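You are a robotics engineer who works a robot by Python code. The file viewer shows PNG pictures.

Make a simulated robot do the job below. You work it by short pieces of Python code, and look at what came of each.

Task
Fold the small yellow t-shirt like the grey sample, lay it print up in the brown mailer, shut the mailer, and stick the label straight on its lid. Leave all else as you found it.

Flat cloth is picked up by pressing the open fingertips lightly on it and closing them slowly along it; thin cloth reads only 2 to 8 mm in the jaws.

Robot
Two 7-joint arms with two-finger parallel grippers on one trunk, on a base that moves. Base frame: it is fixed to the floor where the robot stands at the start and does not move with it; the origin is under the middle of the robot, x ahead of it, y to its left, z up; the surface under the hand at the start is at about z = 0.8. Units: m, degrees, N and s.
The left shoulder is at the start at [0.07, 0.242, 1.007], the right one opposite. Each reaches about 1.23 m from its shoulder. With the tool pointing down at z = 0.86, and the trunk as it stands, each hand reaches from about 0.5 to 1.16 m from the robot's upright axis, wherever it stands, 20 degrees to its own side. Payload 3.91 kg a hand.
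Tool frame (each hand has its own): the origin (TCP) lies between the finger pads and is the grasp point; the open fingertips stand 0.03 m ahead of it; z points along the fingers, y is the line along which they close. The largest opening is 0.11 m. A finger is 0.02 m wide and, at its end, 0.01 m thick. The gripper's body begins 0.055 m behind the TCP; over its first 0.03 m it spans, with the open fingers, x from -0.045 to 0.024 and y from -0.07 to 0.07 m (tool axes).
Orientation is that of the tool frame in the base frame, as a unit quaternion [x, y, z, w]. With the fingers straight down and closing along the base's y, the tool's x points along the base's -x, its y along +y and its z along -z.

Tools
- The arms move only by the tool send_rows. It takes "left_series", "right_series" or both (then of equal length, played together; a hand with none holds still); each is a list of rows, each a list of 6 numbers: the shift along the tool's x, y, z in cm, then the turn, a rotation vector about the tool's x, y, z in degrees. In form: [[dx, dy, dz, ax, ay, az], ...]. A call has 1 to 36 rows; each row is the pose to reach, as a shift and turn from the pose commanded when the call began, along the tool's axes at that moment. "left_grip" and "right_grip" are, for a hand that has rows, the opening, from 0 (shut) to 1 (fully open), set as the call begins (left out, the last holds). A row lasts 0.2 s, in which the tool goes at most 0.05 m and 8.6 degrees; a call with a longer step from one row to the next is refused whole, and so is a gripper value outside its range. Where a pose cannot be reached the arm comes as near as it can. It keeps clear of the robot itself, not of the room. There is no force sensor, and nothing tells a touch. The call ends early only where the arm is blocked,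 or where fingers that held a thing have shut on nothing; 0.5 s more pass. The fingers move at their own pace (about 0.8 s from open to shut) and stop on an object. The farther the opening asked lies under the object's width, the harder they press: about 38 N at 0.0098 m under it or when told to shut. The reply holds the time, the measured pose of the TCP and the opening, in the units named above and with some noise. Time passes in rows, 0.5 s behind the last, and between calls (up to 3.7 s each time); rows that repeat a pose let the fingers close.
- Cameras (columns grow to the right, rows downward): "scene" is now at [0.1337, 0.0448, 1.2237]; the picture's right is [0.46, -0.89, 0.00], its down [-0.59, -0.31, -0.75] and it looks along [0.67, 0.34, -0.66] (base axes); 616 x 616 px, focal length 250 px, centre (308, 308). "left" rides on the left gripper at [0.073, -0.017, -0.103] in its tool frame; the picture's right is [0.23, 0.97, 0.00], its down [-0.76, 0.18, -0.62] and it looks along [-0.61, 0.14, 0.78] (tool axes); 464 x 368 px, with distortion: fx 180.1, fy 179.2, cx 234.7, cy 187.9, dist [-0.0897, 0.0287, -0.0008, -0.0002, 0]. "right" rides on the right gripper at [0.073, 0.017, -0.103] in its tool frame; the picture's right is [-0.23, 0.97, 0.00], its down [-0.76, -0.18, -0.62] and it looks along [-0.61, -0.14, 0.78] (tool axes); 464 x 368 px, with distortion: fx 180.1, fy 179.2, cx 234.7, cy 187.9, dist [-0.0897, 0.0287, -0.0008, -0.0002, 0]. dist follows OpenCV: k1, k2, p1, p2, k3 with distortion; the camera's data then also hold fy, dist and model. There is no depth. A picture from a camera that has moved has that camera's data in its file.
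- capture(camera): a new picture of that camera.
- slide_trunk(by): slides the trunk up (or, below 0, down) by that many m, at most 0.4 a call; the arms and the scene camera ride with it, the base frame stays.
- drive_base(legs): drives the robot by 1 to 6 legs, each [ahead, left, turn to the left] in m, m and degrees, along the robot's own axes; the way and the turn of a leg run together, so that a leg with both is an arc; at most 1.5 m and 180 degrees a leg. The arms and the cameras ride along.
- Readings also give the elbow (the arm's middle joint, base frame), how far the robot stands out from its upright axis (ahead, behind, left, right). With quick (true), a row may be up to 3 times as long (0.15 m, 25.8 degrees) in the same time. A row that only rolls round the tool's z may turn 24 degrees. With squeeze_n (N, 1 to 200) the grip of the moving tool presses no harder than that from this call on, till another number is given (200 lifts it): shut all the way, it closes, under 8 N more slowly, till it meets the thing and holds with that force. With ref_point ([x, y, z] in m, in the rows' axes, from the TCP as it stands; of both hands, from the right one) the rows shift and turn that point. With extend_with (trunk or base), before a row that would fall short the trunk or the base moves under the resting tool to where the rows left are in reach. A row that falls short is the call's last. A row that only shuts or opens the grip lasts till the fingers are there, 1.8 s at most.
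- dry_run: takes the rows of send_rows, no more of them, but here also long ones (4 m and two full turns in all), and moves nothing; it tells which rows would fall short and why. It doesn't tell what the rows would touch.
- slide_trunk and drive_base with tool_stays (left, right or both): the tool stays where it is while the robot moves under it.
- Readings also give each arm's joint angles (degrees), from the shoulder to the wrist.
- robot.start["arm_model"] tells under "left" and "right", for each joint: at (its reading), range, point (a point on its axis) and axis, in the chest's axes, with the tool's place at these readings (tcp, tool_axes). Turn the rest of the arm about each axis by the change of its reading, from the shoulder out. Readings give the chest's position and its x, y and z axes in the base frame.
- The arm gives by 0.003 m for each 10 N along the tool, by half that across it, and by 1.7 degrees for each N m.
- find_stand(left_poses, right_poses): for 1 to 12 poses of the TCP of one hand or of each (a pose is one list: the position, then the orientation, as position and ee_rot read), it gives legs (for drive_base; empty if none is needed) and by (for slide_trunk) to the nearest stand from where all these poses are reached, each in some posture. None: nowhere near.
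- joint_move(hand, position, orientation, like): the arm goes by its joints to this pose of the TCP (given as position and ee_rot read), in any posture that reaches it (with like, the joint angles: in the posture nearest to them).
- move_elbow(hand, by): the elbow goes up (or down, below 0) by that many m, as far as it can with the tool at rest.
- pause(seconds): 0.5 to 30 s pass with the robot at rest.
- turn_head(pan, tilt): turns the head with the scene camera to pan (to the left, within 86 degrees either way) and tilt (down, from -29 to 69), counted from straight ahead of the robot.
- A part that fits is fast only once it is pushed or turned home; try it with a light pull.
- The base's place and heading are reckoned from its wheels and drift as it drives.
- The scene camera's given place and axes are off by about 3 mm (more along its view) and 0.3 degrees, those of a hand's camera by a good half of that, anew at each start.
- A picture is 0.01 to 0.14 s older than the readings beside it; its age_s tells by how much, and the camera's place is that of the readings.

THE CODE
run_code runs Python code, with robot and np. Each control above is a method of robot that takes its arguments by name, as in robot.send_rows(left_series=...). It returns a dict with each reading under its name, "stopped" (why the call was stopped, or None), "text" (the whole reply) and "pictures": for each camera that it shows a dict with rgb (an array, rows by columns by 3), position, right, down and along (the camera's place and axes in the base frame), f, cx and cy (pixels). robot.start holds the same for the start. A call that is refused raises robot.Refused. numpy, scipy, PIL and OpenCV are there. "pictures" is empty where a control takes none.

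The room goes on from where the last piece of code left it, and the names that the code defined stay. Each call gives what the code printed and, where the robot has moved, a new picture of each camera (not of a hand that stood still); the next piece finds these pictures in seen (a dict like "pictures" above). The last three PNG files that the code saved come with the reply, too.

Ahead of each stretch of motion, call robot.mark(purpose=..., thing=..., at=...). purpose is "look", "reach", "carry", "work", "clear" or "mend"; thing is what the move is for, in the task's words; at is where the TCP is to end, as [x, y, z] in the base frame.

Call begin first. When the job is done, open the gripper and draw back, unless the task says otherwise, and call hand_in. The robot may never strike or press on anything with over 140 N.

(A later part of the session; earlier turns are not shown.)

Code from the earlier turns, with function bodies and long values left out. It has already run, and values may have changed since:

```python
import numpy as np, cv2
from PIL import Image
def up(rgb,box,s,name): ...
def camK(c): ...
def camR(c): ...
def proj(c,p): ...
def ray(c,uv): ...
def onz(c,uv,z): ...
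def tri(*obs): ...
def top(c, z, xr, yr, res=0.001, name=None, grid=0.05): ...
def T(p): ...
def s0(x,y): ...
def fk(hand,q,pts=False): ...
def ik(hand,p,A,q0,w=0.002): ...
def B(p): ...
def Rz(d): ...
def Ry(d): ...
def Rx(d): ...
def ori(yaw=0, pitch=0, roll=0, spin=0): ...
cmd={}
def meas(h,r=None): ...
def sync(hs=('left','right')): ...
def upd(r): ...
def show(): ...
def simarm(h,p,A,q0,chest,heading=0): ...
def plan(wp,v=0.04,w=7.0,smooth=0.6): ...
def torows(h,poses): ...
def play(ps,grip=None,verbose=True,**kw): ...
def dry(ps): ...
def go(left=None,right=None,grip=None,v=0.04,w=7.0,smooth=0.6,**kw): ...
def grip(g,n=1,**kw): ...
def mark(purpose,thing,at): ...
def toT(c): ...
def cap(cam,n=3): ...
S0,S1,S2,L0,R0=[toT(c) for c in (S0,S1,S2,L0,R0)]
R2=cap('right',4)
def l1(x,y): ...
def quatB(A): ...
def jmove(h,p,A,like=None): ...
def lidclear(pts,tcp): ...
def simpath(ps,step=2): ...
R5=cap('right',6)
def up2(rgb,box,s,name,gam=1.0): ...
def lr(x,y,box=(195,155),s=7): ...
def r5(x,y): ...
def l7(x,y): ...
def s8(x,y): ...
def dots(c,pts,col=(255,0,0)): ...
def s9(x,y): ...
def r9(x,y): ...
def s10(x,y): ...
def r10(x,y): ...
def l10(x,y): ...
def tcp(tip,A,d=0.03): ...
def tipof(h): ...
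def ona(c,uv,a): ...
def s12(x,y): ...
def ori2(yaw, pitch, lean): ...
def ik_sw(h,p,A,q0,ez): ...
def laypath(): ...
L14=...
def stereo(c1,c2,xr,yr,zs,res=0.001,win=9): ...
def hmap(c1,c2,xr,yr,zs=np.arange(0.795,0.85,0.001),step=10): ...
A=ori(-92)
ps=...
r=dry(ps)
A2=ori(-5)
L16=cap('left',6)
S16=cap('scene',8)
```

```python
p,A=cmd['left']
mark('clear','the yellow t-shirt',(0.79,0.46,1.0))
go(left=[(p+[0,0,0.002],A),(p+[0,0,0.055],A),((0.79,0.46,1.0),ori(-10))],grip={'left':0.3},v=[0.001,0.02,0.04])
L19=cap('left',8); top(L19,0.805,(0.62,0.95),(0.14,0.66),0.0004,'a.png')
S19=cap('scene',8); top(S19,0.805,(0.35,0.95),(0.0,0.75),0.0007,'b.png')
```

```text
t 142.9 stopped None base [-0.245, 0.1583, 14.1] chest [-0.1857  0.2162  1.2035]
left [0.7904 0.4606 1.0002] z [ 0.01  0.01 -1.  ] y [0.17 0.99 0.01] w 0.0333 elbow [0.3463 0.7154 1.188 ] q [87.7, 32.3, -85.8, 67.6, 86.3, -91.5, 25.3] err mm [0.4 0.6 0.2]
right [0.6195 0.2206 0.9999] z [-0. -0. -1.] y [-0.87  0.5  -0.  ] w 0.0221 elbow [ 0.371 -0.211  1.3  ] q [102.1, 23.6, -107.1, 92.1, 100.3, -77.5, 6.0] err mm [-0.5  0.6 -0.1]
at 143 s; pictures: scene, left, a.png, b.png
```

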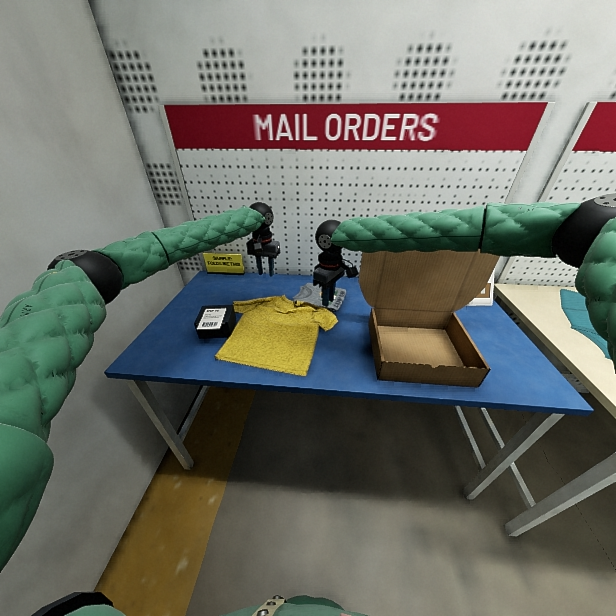

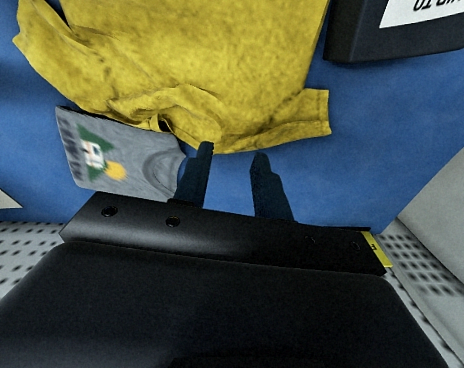

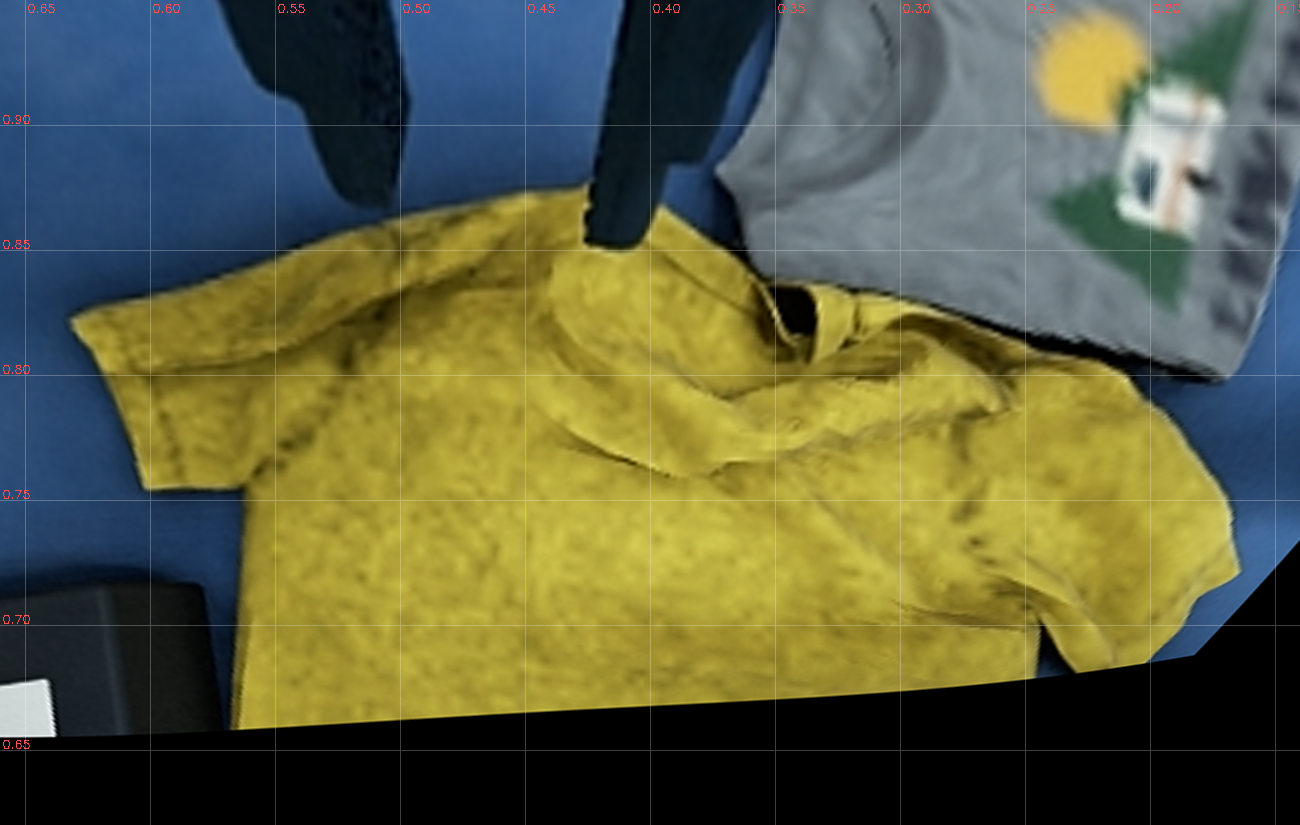

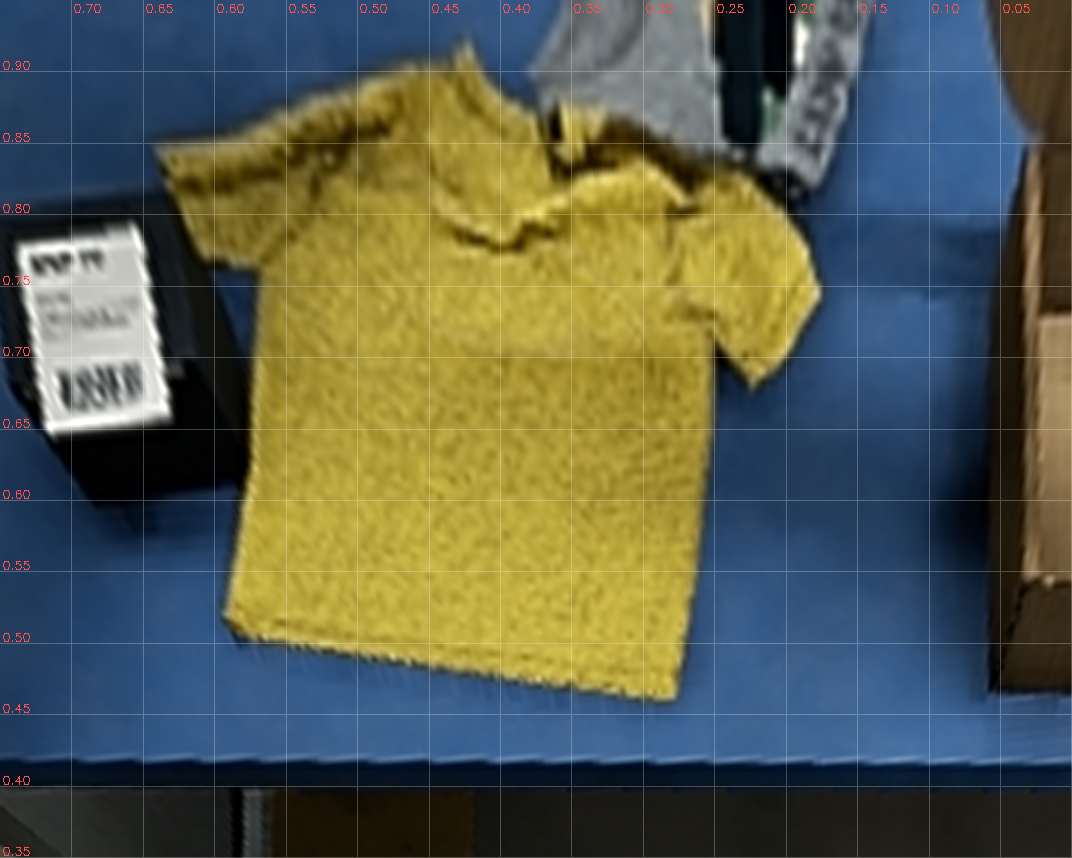

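```python
hmap(L19,L14,(0.80,0.90),(0.15,0.36))
a=top(R5,0.814,(0.76,1.08),(0.09,0.41),0.0005,grid=0.02); b=top(S0,0.814,(0.76,1.08),(0.09,0.41),0.0005,grid=0.02)
Image.fromarray(np.hstack([a,b])).save('a.png')
a=top(L19,0.814,(0.76,1.08),(0.09,0.41),0.0005,grid=0.02); b=top(R2,0.814,(0.76,1.08),(0.09,0.41),0.0005,grid=0.02)
Image.fromarray(np.hstack([a,b])).save('b.png')
```

```text
l      36  35  34  33  32  31  30  29  28  27  26  25  24  23  22  21  20  19  18  17  16
0.900   .  18   .   .   .   .  18  16   9   5  -5  -2  -4   .   .  21  48   .  13   .   .
0.890   .  24   .   .   .  28  25   4   3   5  -1  -5  -2  -5   .   .   .   .   .   .   .
0.880  23   .   .   .   .  35  30   9  13   9   7   4   4   2   0  -4  -5  -5   9   .   .
0.870   .   .   .   .  20  11   9  14  13  14  12  11   9   9   7   6   4   1  -3   .   .
0.860   .   .   .   .  31  11  11   .  12  10  14  10  10  10   9  11  10   8   5   3   .
0.850   .   .   .   .   .  13  13  13  13  12  13  13  13  12  12  11  10  10  11  10   8
0.840   .   .   .   .   .   .   .  16  17  16  16  16  15  15  14  14  13  13  13  13  10
0.830   .   .   .   .   .   .   .   .   .  21  19  20  15  17  14  16  15  15  15  13  10
0.820   .   .   .   .   .   .   .   .   .   .  25  20  15  15  13  15  16  16  15  13   8
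0.810   .   .   .   .  42   .   .   .   9   .  24  19  13  11  12  12  12  13  16  13   7
at 143 s; pictures: a.png, b.png
```

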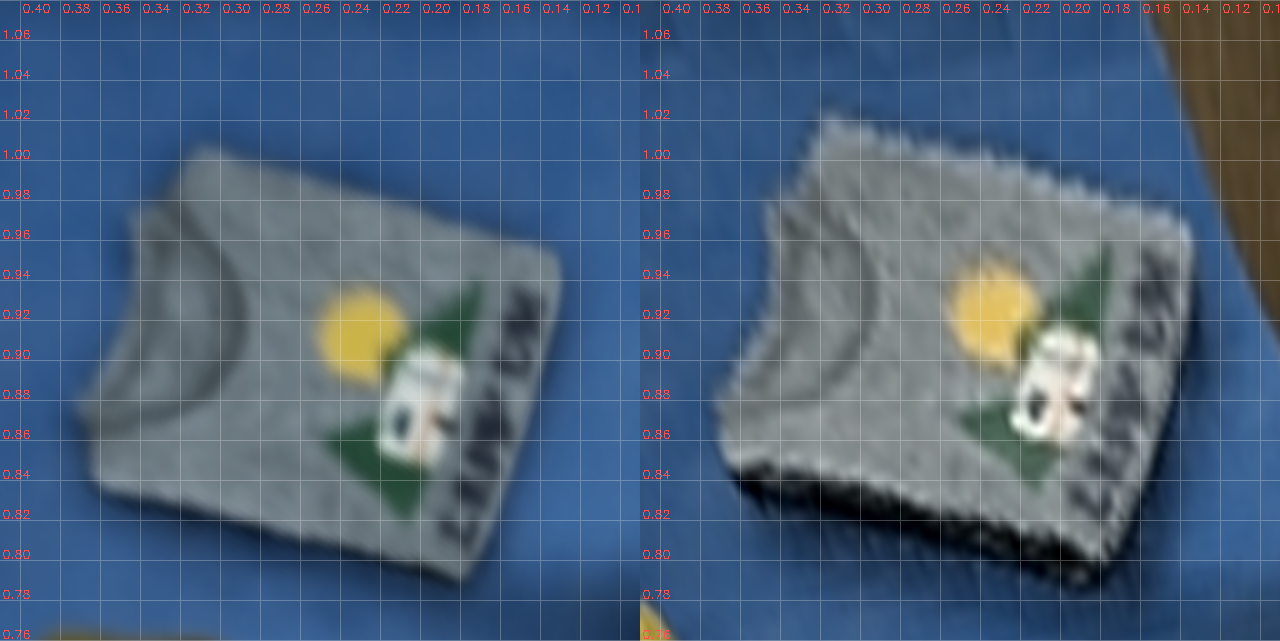

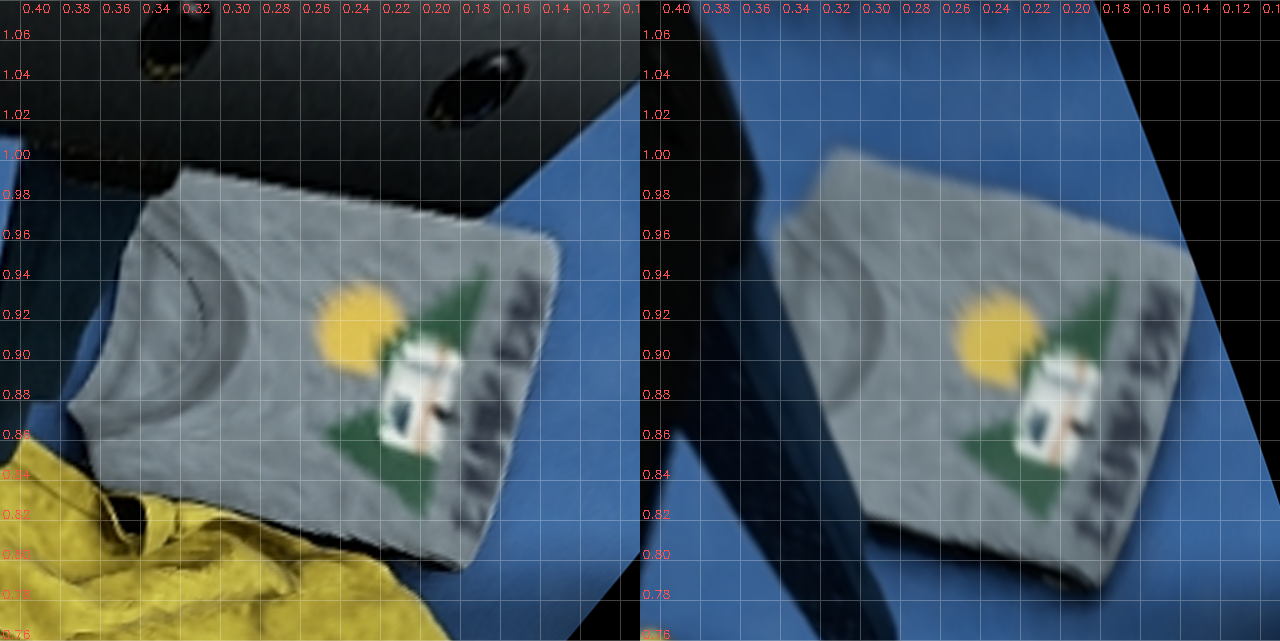

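```python
A=ori(-7.5)
ps=plan({'right':[(tcp((0.512,0.405,0.85),A),A),(tcp((0.512,0.405,0.8025),A),A)]},v=[0.04,0.012],w=8); simpath(ps); r=dry(ps)
if 'every row' in r['text']:
    mark('reach','the yellow t-shirt',ps['right'][-1][0])
    play(ps,{'right':1.0})
```

```text
right q [  93.    5. -115.   90.   94.  -66.   90.] elbow [ 0.42 -0.04  1.22] lid clear 0.091 ik err 0.0 lmax 0.41
dry: 15 rows; every row is in reach
t 146.6 stopped None base [-0.245, 0.1582, 14.1] chest [-0.1859  0.2178  1.2046]
left [0.7901 0.4603 1.0002] z [ 0.  0. -1.] y [0.17 0.99 0.  ] w 0.0333 elbow [0.3461 0.7145 1.19  ] q [87.8, 32.2, -86.2, 67.6, 86.5, -91.2, 25.4] err mm [0.1 0.3 0.2]
right [0.5119 0.4057 0.8327] z [ 0.  0. -1.] y [0.13 0.99 0.  ] w 0.1096 elbow [ 0.4116 -0.048   1.231 ] q [94.3, 5.8, -114.1, 91.1, 93.5, -65.9, 91.2] err mm [-0.1  0.7  0.2]
at 147 s; pictures: scene, right
```

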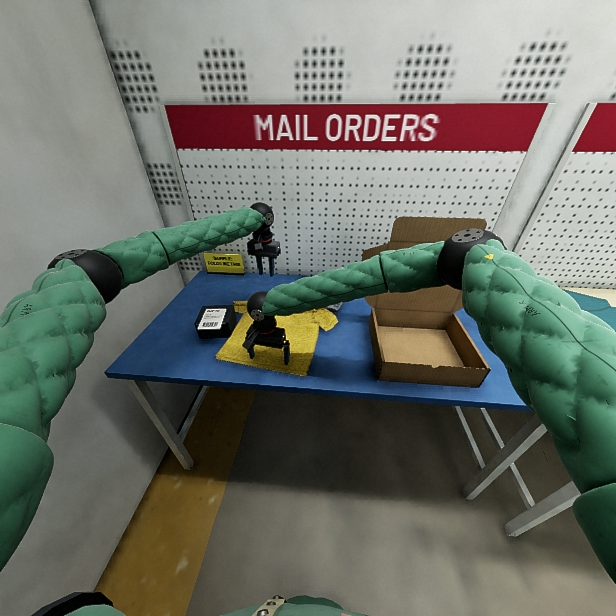

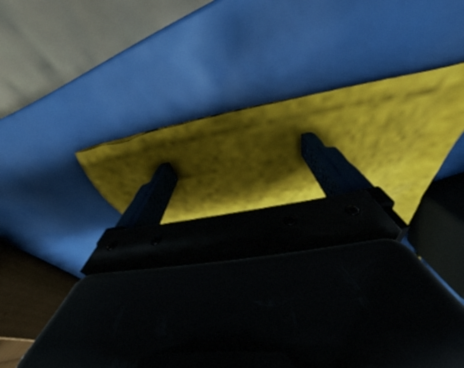

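```python
mark('work','the yellow t-shirt',tcp((0.478,0.383,0.8003),A))
go(right=[(tcp((0.512,0.405,0.8003),A),A),(tcp((0.478,0.383,0.8003),A),A)],v=[0.002,0.009],smooth=0.4)
L20=cap('left',8); top(L20,0.805,(0.62,0.95),(0.10,0.66),0.00045,'a.png')
```

```text
t 148.5 stopped None base [-0.245, 0.1582, 14.1] chest [-0.1863  0.2177  1.2036]
left [0.7901 0.4605 1.0002] z [ 0.  0. -1.] y [0.17 0.99 0.  ] w 0.0333 elbow [0.3461 0.7145 1.189 ] q [87.9, 32.2, -86.2, 67.6, 86.5, -91.3, 25.4] err mm [0.1 0.5 0.2]
right [0.4779 0.3842 0.832 ] z [ 0.  0. -1.] y [0.13 0.99 0.  ] w 0.1096 elbow [ 0.4092 -0.0701  1.24  ] q [95.4, 8.1, -115.3, 97.3, 91.7, -64.8, 95.3] err mm [-0.1  1.2  1.7]
at 149 s; pictures: scene, right, a.png
```

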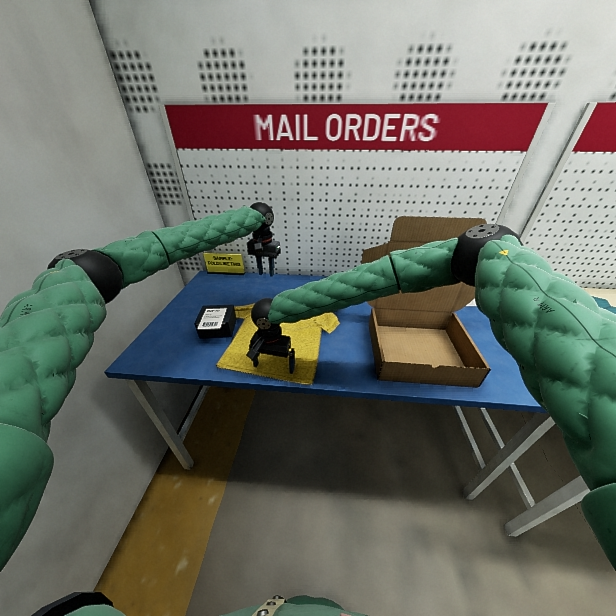

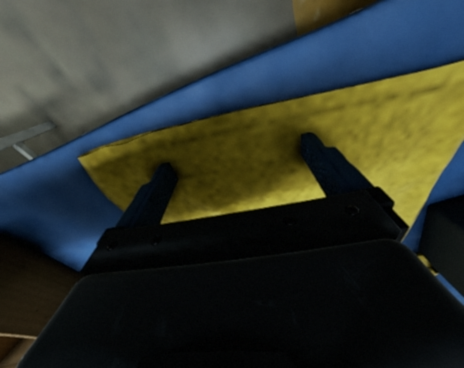

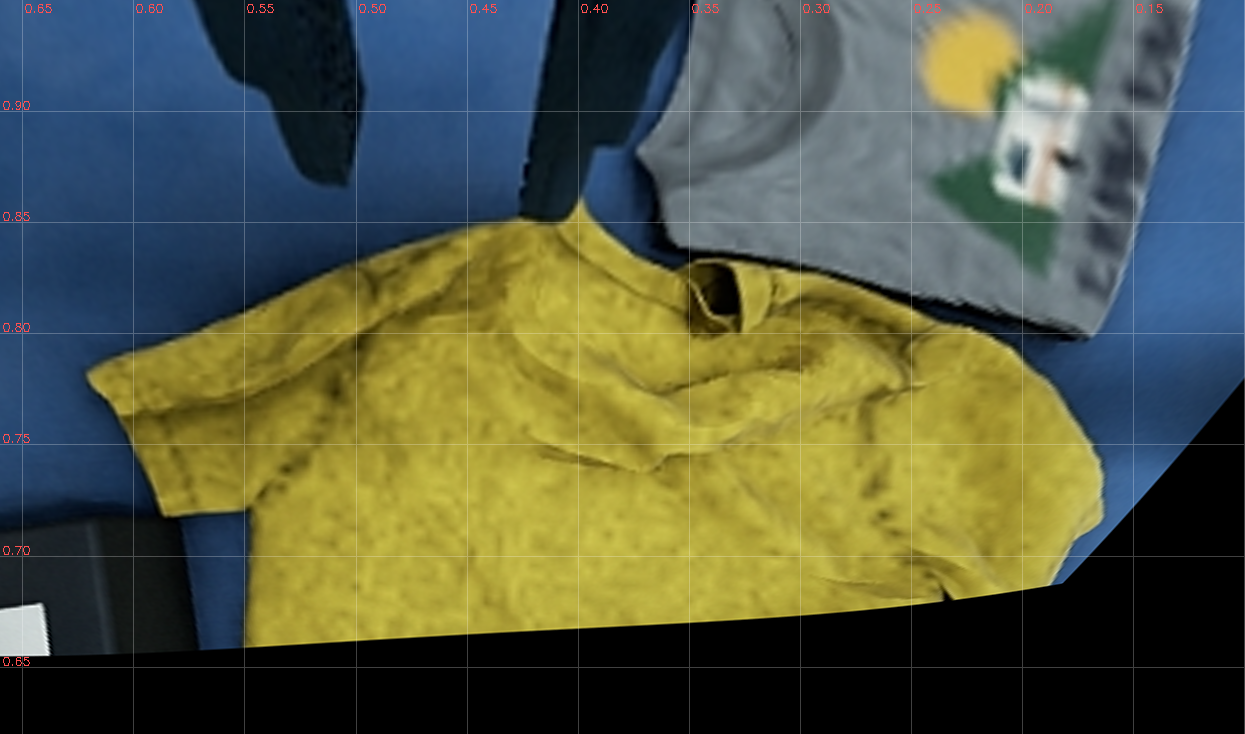

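```python
ps=plan({'left':[((0.805,0.335,0.90),ori(-75))]},w=8); simpath(ps); r=dry(ps)
if 'every row' in r['text']:
    mark('reach','the collar of the yellow t-shirt',ps['left'][-1][0])
    play(ps)
    L21=cap('left',8); top(L21,0.82,(0.70,0.90),(0.22,0.44),0.00025,'a.png',grid=0.02)
    hmap(L20,L21,(0.72,0.86),(0.26,0.44))
```

```text
left q [ 82.  21. -89.  59.  85. -85. -37.] elbow [0.39 0.61 1.14] lid clear 0.16 ik err 0.0 lmax 0.71
dry: 10 rows; every row is in reach
t 150.9 stopped None base [-0.245, 0.1582, 14.1] chest [-0.1859  0.2165  1.2045]
left [0.806  0.3354 0.9006] z [-0. -0. -1.] y [ 0.97  0.26 -0.  ] w 0.0333 elbow [0.384  0.6185 1.145 ] q [83.3, 21.2, -89.2, 60.1, 85.0, -85.1, -35.9] err mm [1.  0.4 0.6]
right [0.4778 0.3839 0.8319] z [ 0.  0. -1.] y [0.13 0.99 0.  ] w 0.1096 elbow [ 0.4094 -0.0691  1.24  ] q [95.4, 8.0, -115.3, 97.3, 91.7, -64.9, 95.3] err mm [-0.2  0.9  1.6]
l      44  43  42  41  40  39  38  37  36  35  34  33  32  31  30  29  28  27
0.860  -1  -5   .   .   .  29  31  34  42  22  37   .   .   .   .   .   .   .
0.850  18   .   .   .   .  35  34  33  40  49  49   .   .   .   .   .   .  49
0.840  29   .   .   .  32  30  35  32  34  26   .   .   .   .   .   .   .   .
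0.830  21  18   .  23  22  27  24  32  31  34  34   .   .   .   .  28   .   .
0.820  19  24  23  23  20  20  23  27  34  40  40  40  42  46  46  42  37  35
0.810  22  24   .   .  21  21  21  25  39  47  46  45  42  47  47  44  41  38
0.800  21  22  25  19   .  20  20  24  42  36  48   .   .   .  49  44   .   .
0.790  18  21   .  22   .   .   .   .  25  18   .   .   .   .   .   .   .   .
0.780   .  17  17  26  25   .   .  21  16  20  20  16   .   .   .   .   .   .
0.770  11   .  19  20  28  30  29  23  16  18  19  33  37   .   .   .   .   .
0.760   .   .   .  18  20  26  29  31  34  33  31   .   .   .   .   .   .   .
0.750   .   .   .  20  22  23  28  28  28  29  26   .   .   .   .   .   .   .
0.740   .   .   .   .  21  22  22   .  26  25  22   .   .   .   .   .   .  49
0.730   .   .   .   .   .  20  21  14  13   .   .  23   .   .  49   .   .   2
at 151 s; pictures: scene, left, a.png
```

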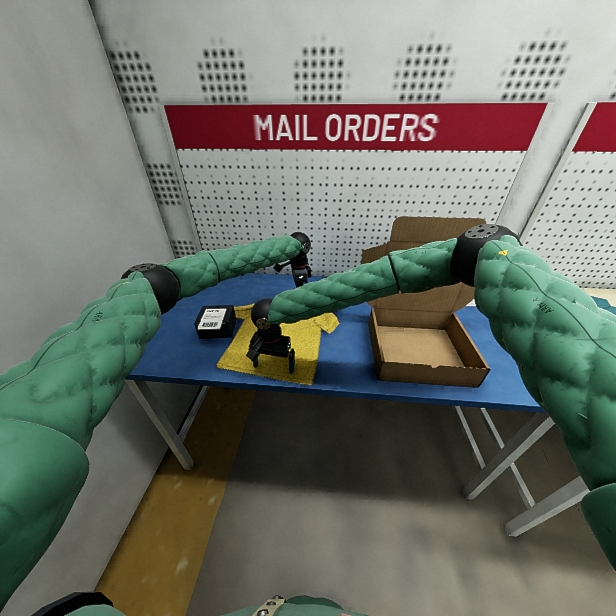

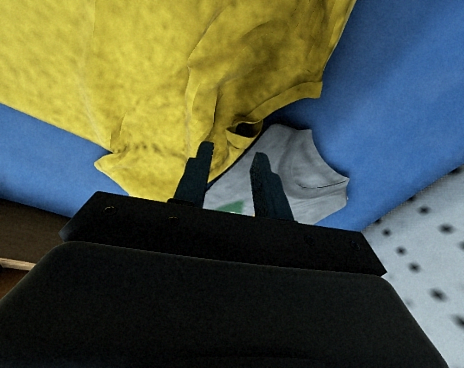

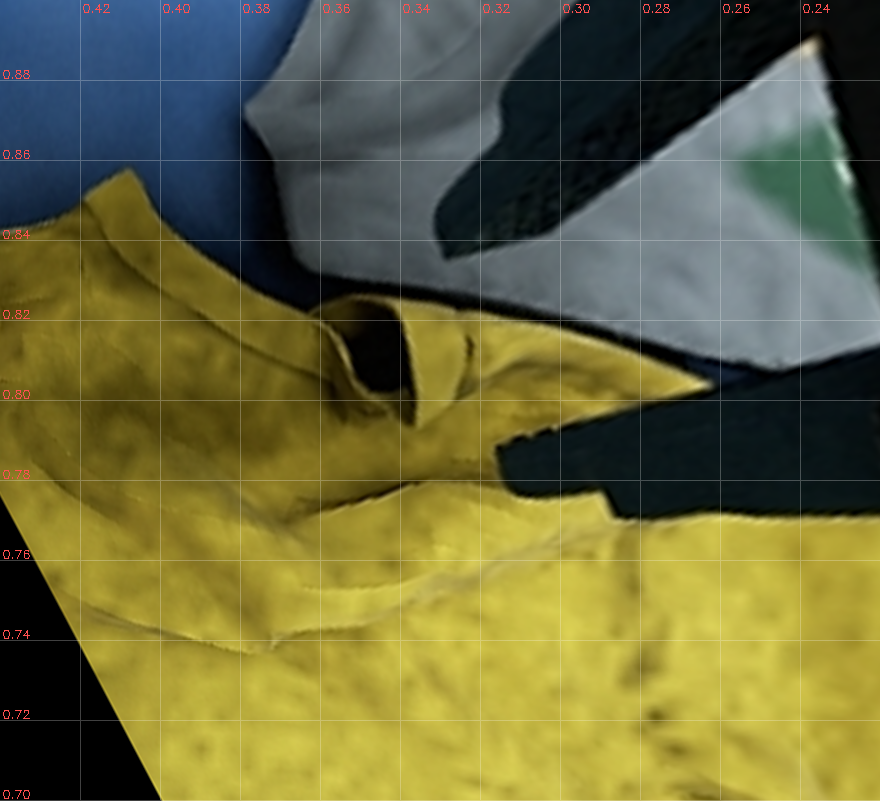

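```python
A=ori(-85)
go(left=[(tcp((0.798,0.335,0.832),A),A)],v=0.015,verbose=False)
grip({'left':0.0})
L16=cap('left',4); up2(L16['rgb'],(100,0,380,220),4,'a.png',0.8)
```

```text
t 154.3 stopped None base [-0.245, 0.1582, 14.1] chest [-0.1861  0.2166  1.2045]
left [0.7992 0.3358 0.8623] z [-0. -0. -1.] y [ 1.    0.09 -0.  ] w 0.0 elbow [0.3804 0.6204 1.124 ] q [80.9, 21.4, -89.2, 60.5, 83.6, -83.1, -45.4] err mm [1.2 0.8 0.3]
right [0.4778 0.3839 0.8319] z [ 0.  0. -1.] y [0.13 0.99 0.  ] w 0.1096 elbow [ 0.4094 -0.0691  1.24  ] q [95.4, 8.0, -115.3, 97.3, 91.7, -64.9, 95.3] err mm [-0.2  0.9  1.6]
at 154 s; pictures: scene, left, a.png
```

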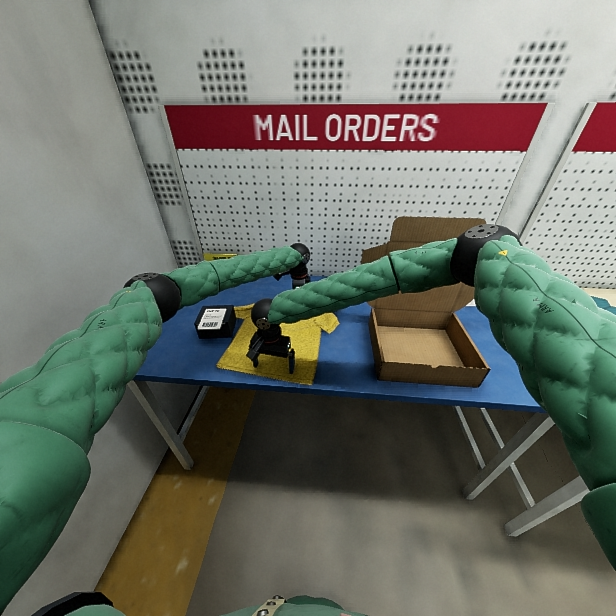

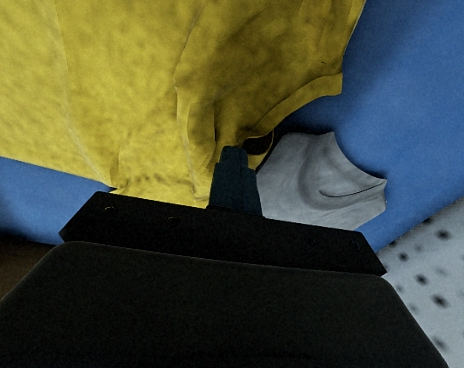

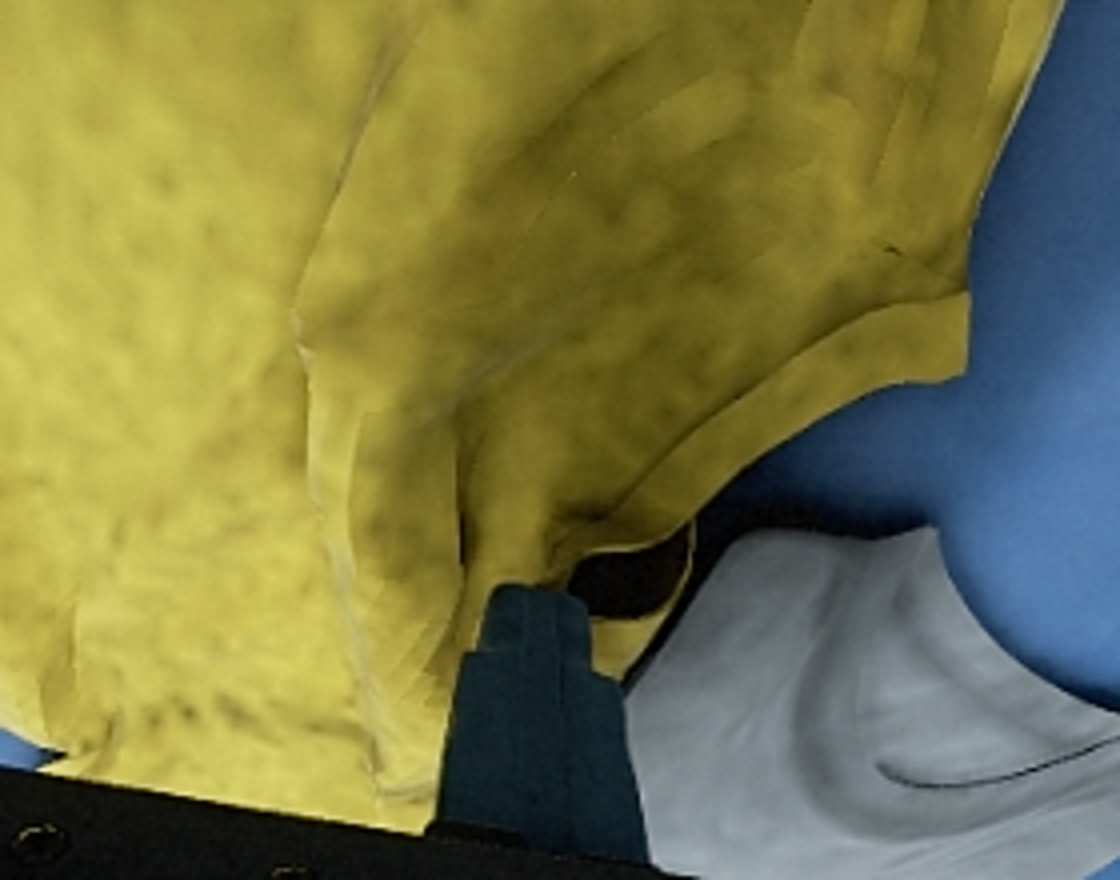

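```python
def tp(c,z,xr,yr,res,px):  # pixel in a top() image -> camera pixel
    return proj(c,[xr[1]-px[1]*res,yr[1]-px[0]*res,z])[0]
f20=lambda px:tp(L20,0.805,(0.62,0.95),(0.10,0.66),0.00045,px); f21=lambda px:tp(L21,0.82,(0.70,0.90),(0.22,0.44),0.00025,px); f16=lambda px:(100+px[0]/4,px[1]/4)
print('left collar tip',tri((L20,f20((580,198))),(L21,f21((130,170))),(L16,f16((967,373)))))
print('curl tip',tri((L20,f20((738,333))),(L21,f21((417,428)))))
print('loop join',tri((L20,f20((678,272))),(L21,f21((310,313))),(L16,f16((692,522)))))
print('ridge point',tri((L20,f20((650,468))),(L21,f21((272,650))),(L16,f16((295,315)))))
print('sample collar tip',tri((L20,f20((638,152))),(L21,f21((245,106))),(L16,f16((935,528)))))
```

```text
left collar tip (array([0.84206239, 0.40706509, 0.8485862 ]), [0.0022516073394137515, 0.0018070020365543167, 0.0008386266880742127])
curl tip (array([0.79075385, 0.34204426, 0.83794272]), [5.387308981421446e-05, 5.387308981417374e-05])
loop join (array([0.81876496, 0.36490714, 0.8299006 ]), [0.001683391088890023, 0.0003763088835562138, 0.0019328297445159294])
ridge point (array([0.73815345, 0.37408218, 0.82152053]), [0.0016402434385163727, 0.0018275196565268243, 0.0034606014796009807])
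sample collar tip (array([0.86940413, 0.37981167, 0.82608811]), [0.001072415954396007, 0.0006543965999109363, 0.0016059330904982978])
at 154 s; pictures: none, as the robot has not moved
```

```python
mark('mend','the collar of the yellow t-shirt',tcp((0.797,0.335,0.818),A))
go(left=[(tcp((0.797,0.335,0.835),A),A),(tcp((0.797,0.335,0.818),A),A)],v=[0.0015,0.01],grip={'left':0.33},verbose=False)
La=cap('left',2)
grip({'left':0.0})
L16=cap('left',4); up2(np.hstack([La['rgb'][:220,140:330],L16['rgb'][:220,140:330]]),(0,0,380,220),4,'a.png',0.8)
```

```text
t 158.7 stopped None base [-0.245, 0.1582, 14.1] chest [-0.1861  0.2166  1.2041]
left [0.7981 0.3354 0.8483] z [-0. -0. -1.] y [ 1.    0.09 -0.  ] w 0.002 elbow [0.3799 0.6185 1.12  ] q [80.6, 21.2, -90.2, 60.1, 83.9, -82.0, -45.5] err mm [1.1 0.4 0.3]
right [0.4777 0.3838 0.8319] z [ 0.  0. -1.] y [0.13 0.99 0.  ] w 0.1096 elbow [ 0.4094 -0.0691  1.24  ] q [95.4, 8.0, -115.3, 97.3, 91.7, -64.9, 95.3] err mm [-0.3  0.8  1.6]
at 159 s; pictures: scene, left, a.png
```

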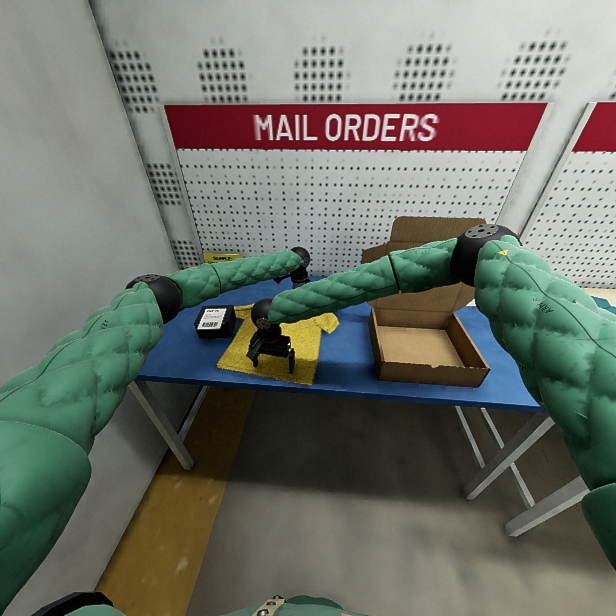

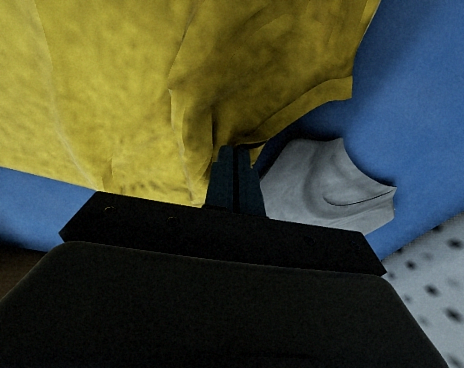

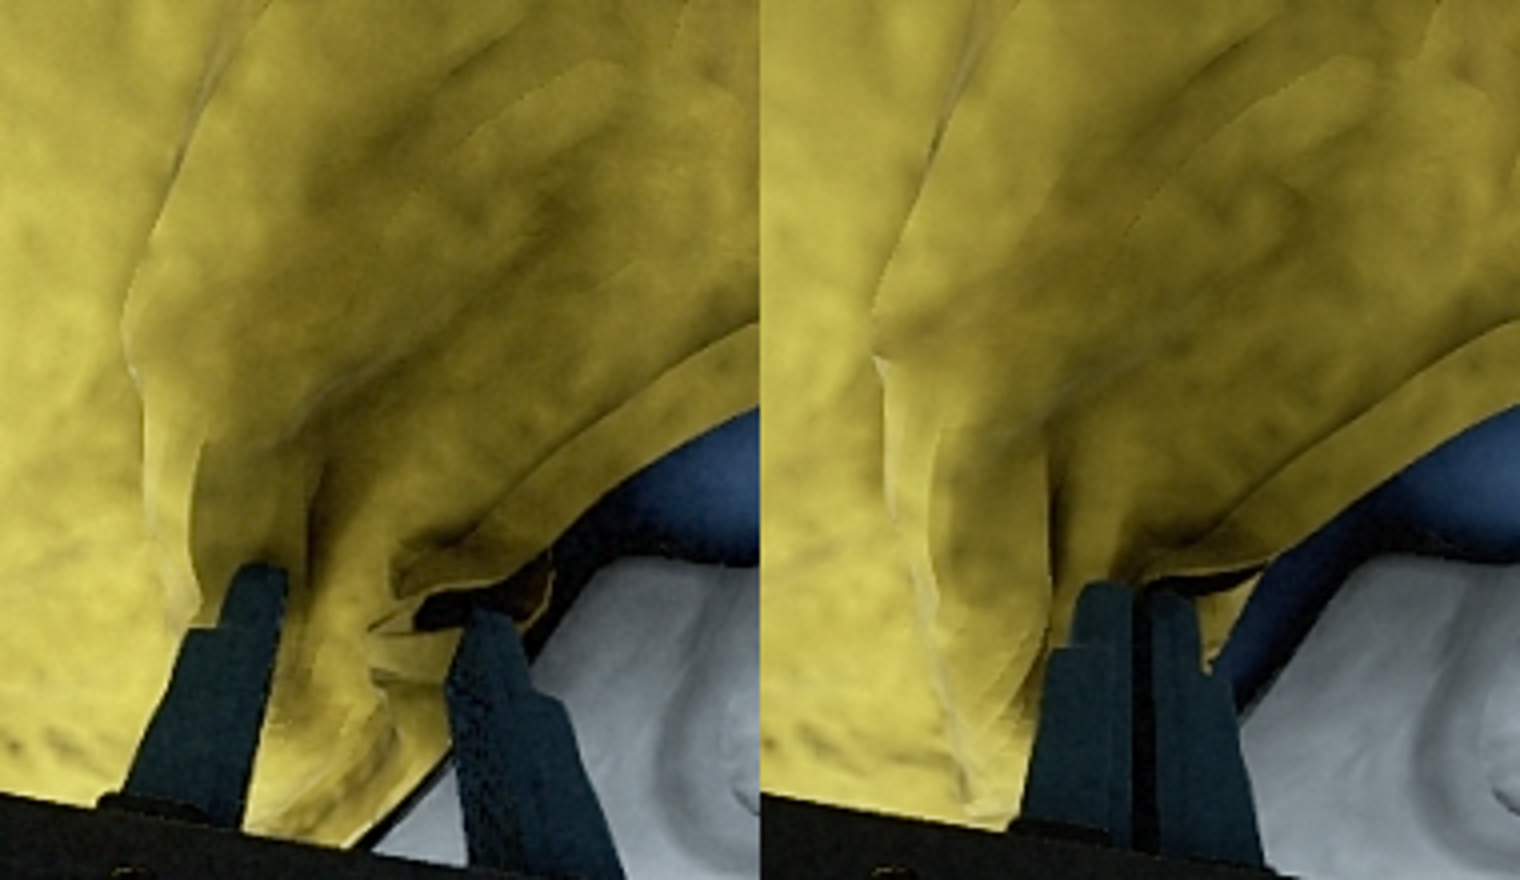

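```python
Ar=cmd['right'][1]
mark('work','the collar of the yellow t-shirt',tcp((0.828,0.313,0.82),A))
go(left=[(tcp((0.812,0.325,0.826),A),A),(tcp((0.828,0.313,0.82),A),A)],right=[(tcp((0.471,0.379,0.8003),Ar),Ar),(tcp((0.465,0.375,0.8003),Ar),Ar)],v=0.008)
L22=cap('left',6); up2(L22['rgb'],(0,0,464,240),3,'a.png',0.8)
```

```text
t 160.4 stopped None base [-0.245, 0.1583, 14.1] chest [-0.186   0.216   1.2041]
left [0.8287 0.314  0.8503] z [ 0.  0. -1.] y [1.   0.09 0.  ] w 0.0023 elbow [0.3928 0.5709 1.119 ] q [80.7, 15.9, -89.5, 51.3, 83.8, -82.4, -49.1] err mm [0.7 1.  0.3]
right [0.4648 0.3759 0.8319] z [ 0.  0. -1.] y [0.13 0.99 0.  ] w 0.1096 elbow [ 0.4085 -0.0771  1.241 ] q [95.6, 8.9, -115.4, 99.6, 90.8, -64.8, 96.9] err mm [-0.2  0.9  1.6]
at 161 s; pictures: scene, right, left, a.png
```

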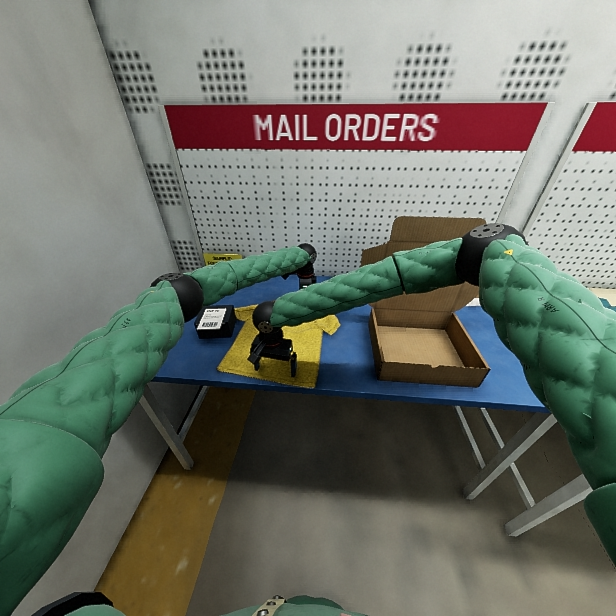

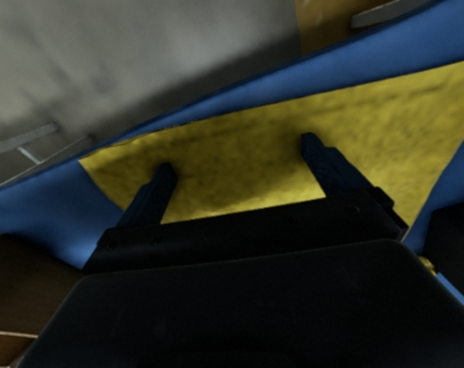

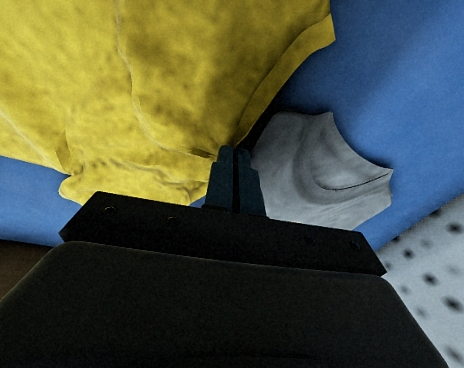

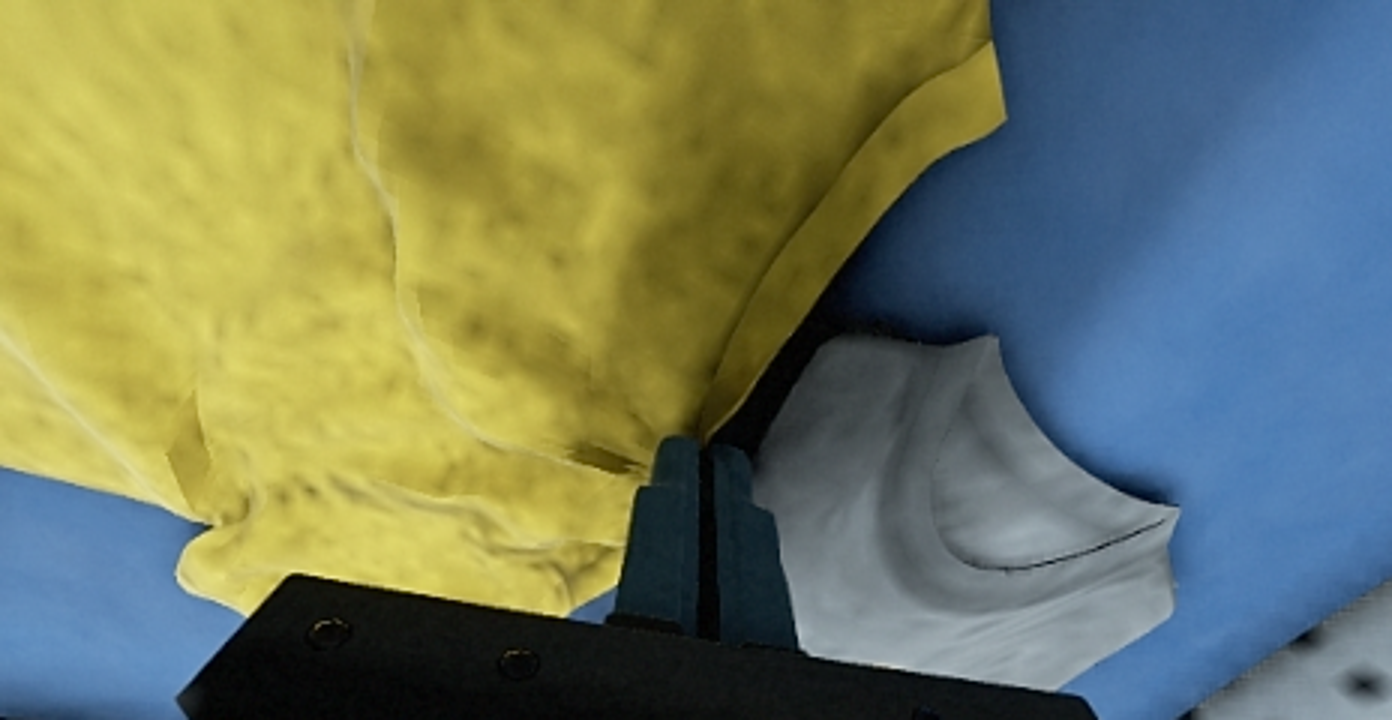

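```python
pl,Al=cmd['left'];pr,Ar=cmd['right']
ps=plan({'left':[(pl+[0,0,0.003],Al),(pl+[0,0,0.055],Al),((0.745,0.27,1.0),ori(-45))],'right':[(pr+[0,0,0.004],Ar),(pr+[0,0,0.04],Ar),((0.45,0.25,0.96),ori(-7.5))]},v=[0.002,0.02,0.035]); simpath(ps); r=dry(ps)
if 'every row' in r['text']:
    mark('reach','the right edge of the yellow t-shirt',(0.745,0.27,1.0))
    play(ps,{'left':0.3})
    L23=cap('left',8); top(L23,0.805,(0.60,0.92),(0.08,0.66),0.00045,'a.png')
    R23=cap('right',8); top(R23,0.803,(0.38,0.70),(0.08,0.66),0.00045,'b.png')
    S23=cap('scene',8); top(S23,0.803,(0.35,0.95),(0.0,0.75),0.0007,'c.png')
```

```text
left q [ 87.  22. -86.  71.  87. -91.   4.] elbow [0.39 0.62 1.18] lid clear 0.095 ik err 0.0 lmax 0.62
right q [ 104.   23. -113.  113.   97.  -70.   93.] elbow [ 0.37 -0.21  1.32] lid clear 0.159 ik err 0.0 lmax 0.38
dry: 13 rows; every row is in reach
t 164.3 stopped None base [-0.245, 0.1582, 14.1] chest [-0.1865  0.2149  1.204 ]
left [0.7453 0.2697 1.0001] z [ 0.  0. -1.] y [0.71 0.71 0.  ] w 0.0333 elbow [0.3835 0.6289 1.187 ] q [87.8, 22.4, -86.6, 72.7, 86.7, -91.4, 5.4] err mm [ 0.3 -0.3  0.1]
right [0.4491 0.2503 0.9604] z [ 0.  0. -1.] y [0.13 0.99 0.  ] w 0.1096 elbow [ 0.3635 -0.2163  1.328 ] q [105.7, 24.0, -112.8, 113.7, 96.4, -69.4, 93.3] err mm [-0.9  0.3  0.4]
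at 164 s; pictures: scene, right, left, a.png, b.png, c.png
```

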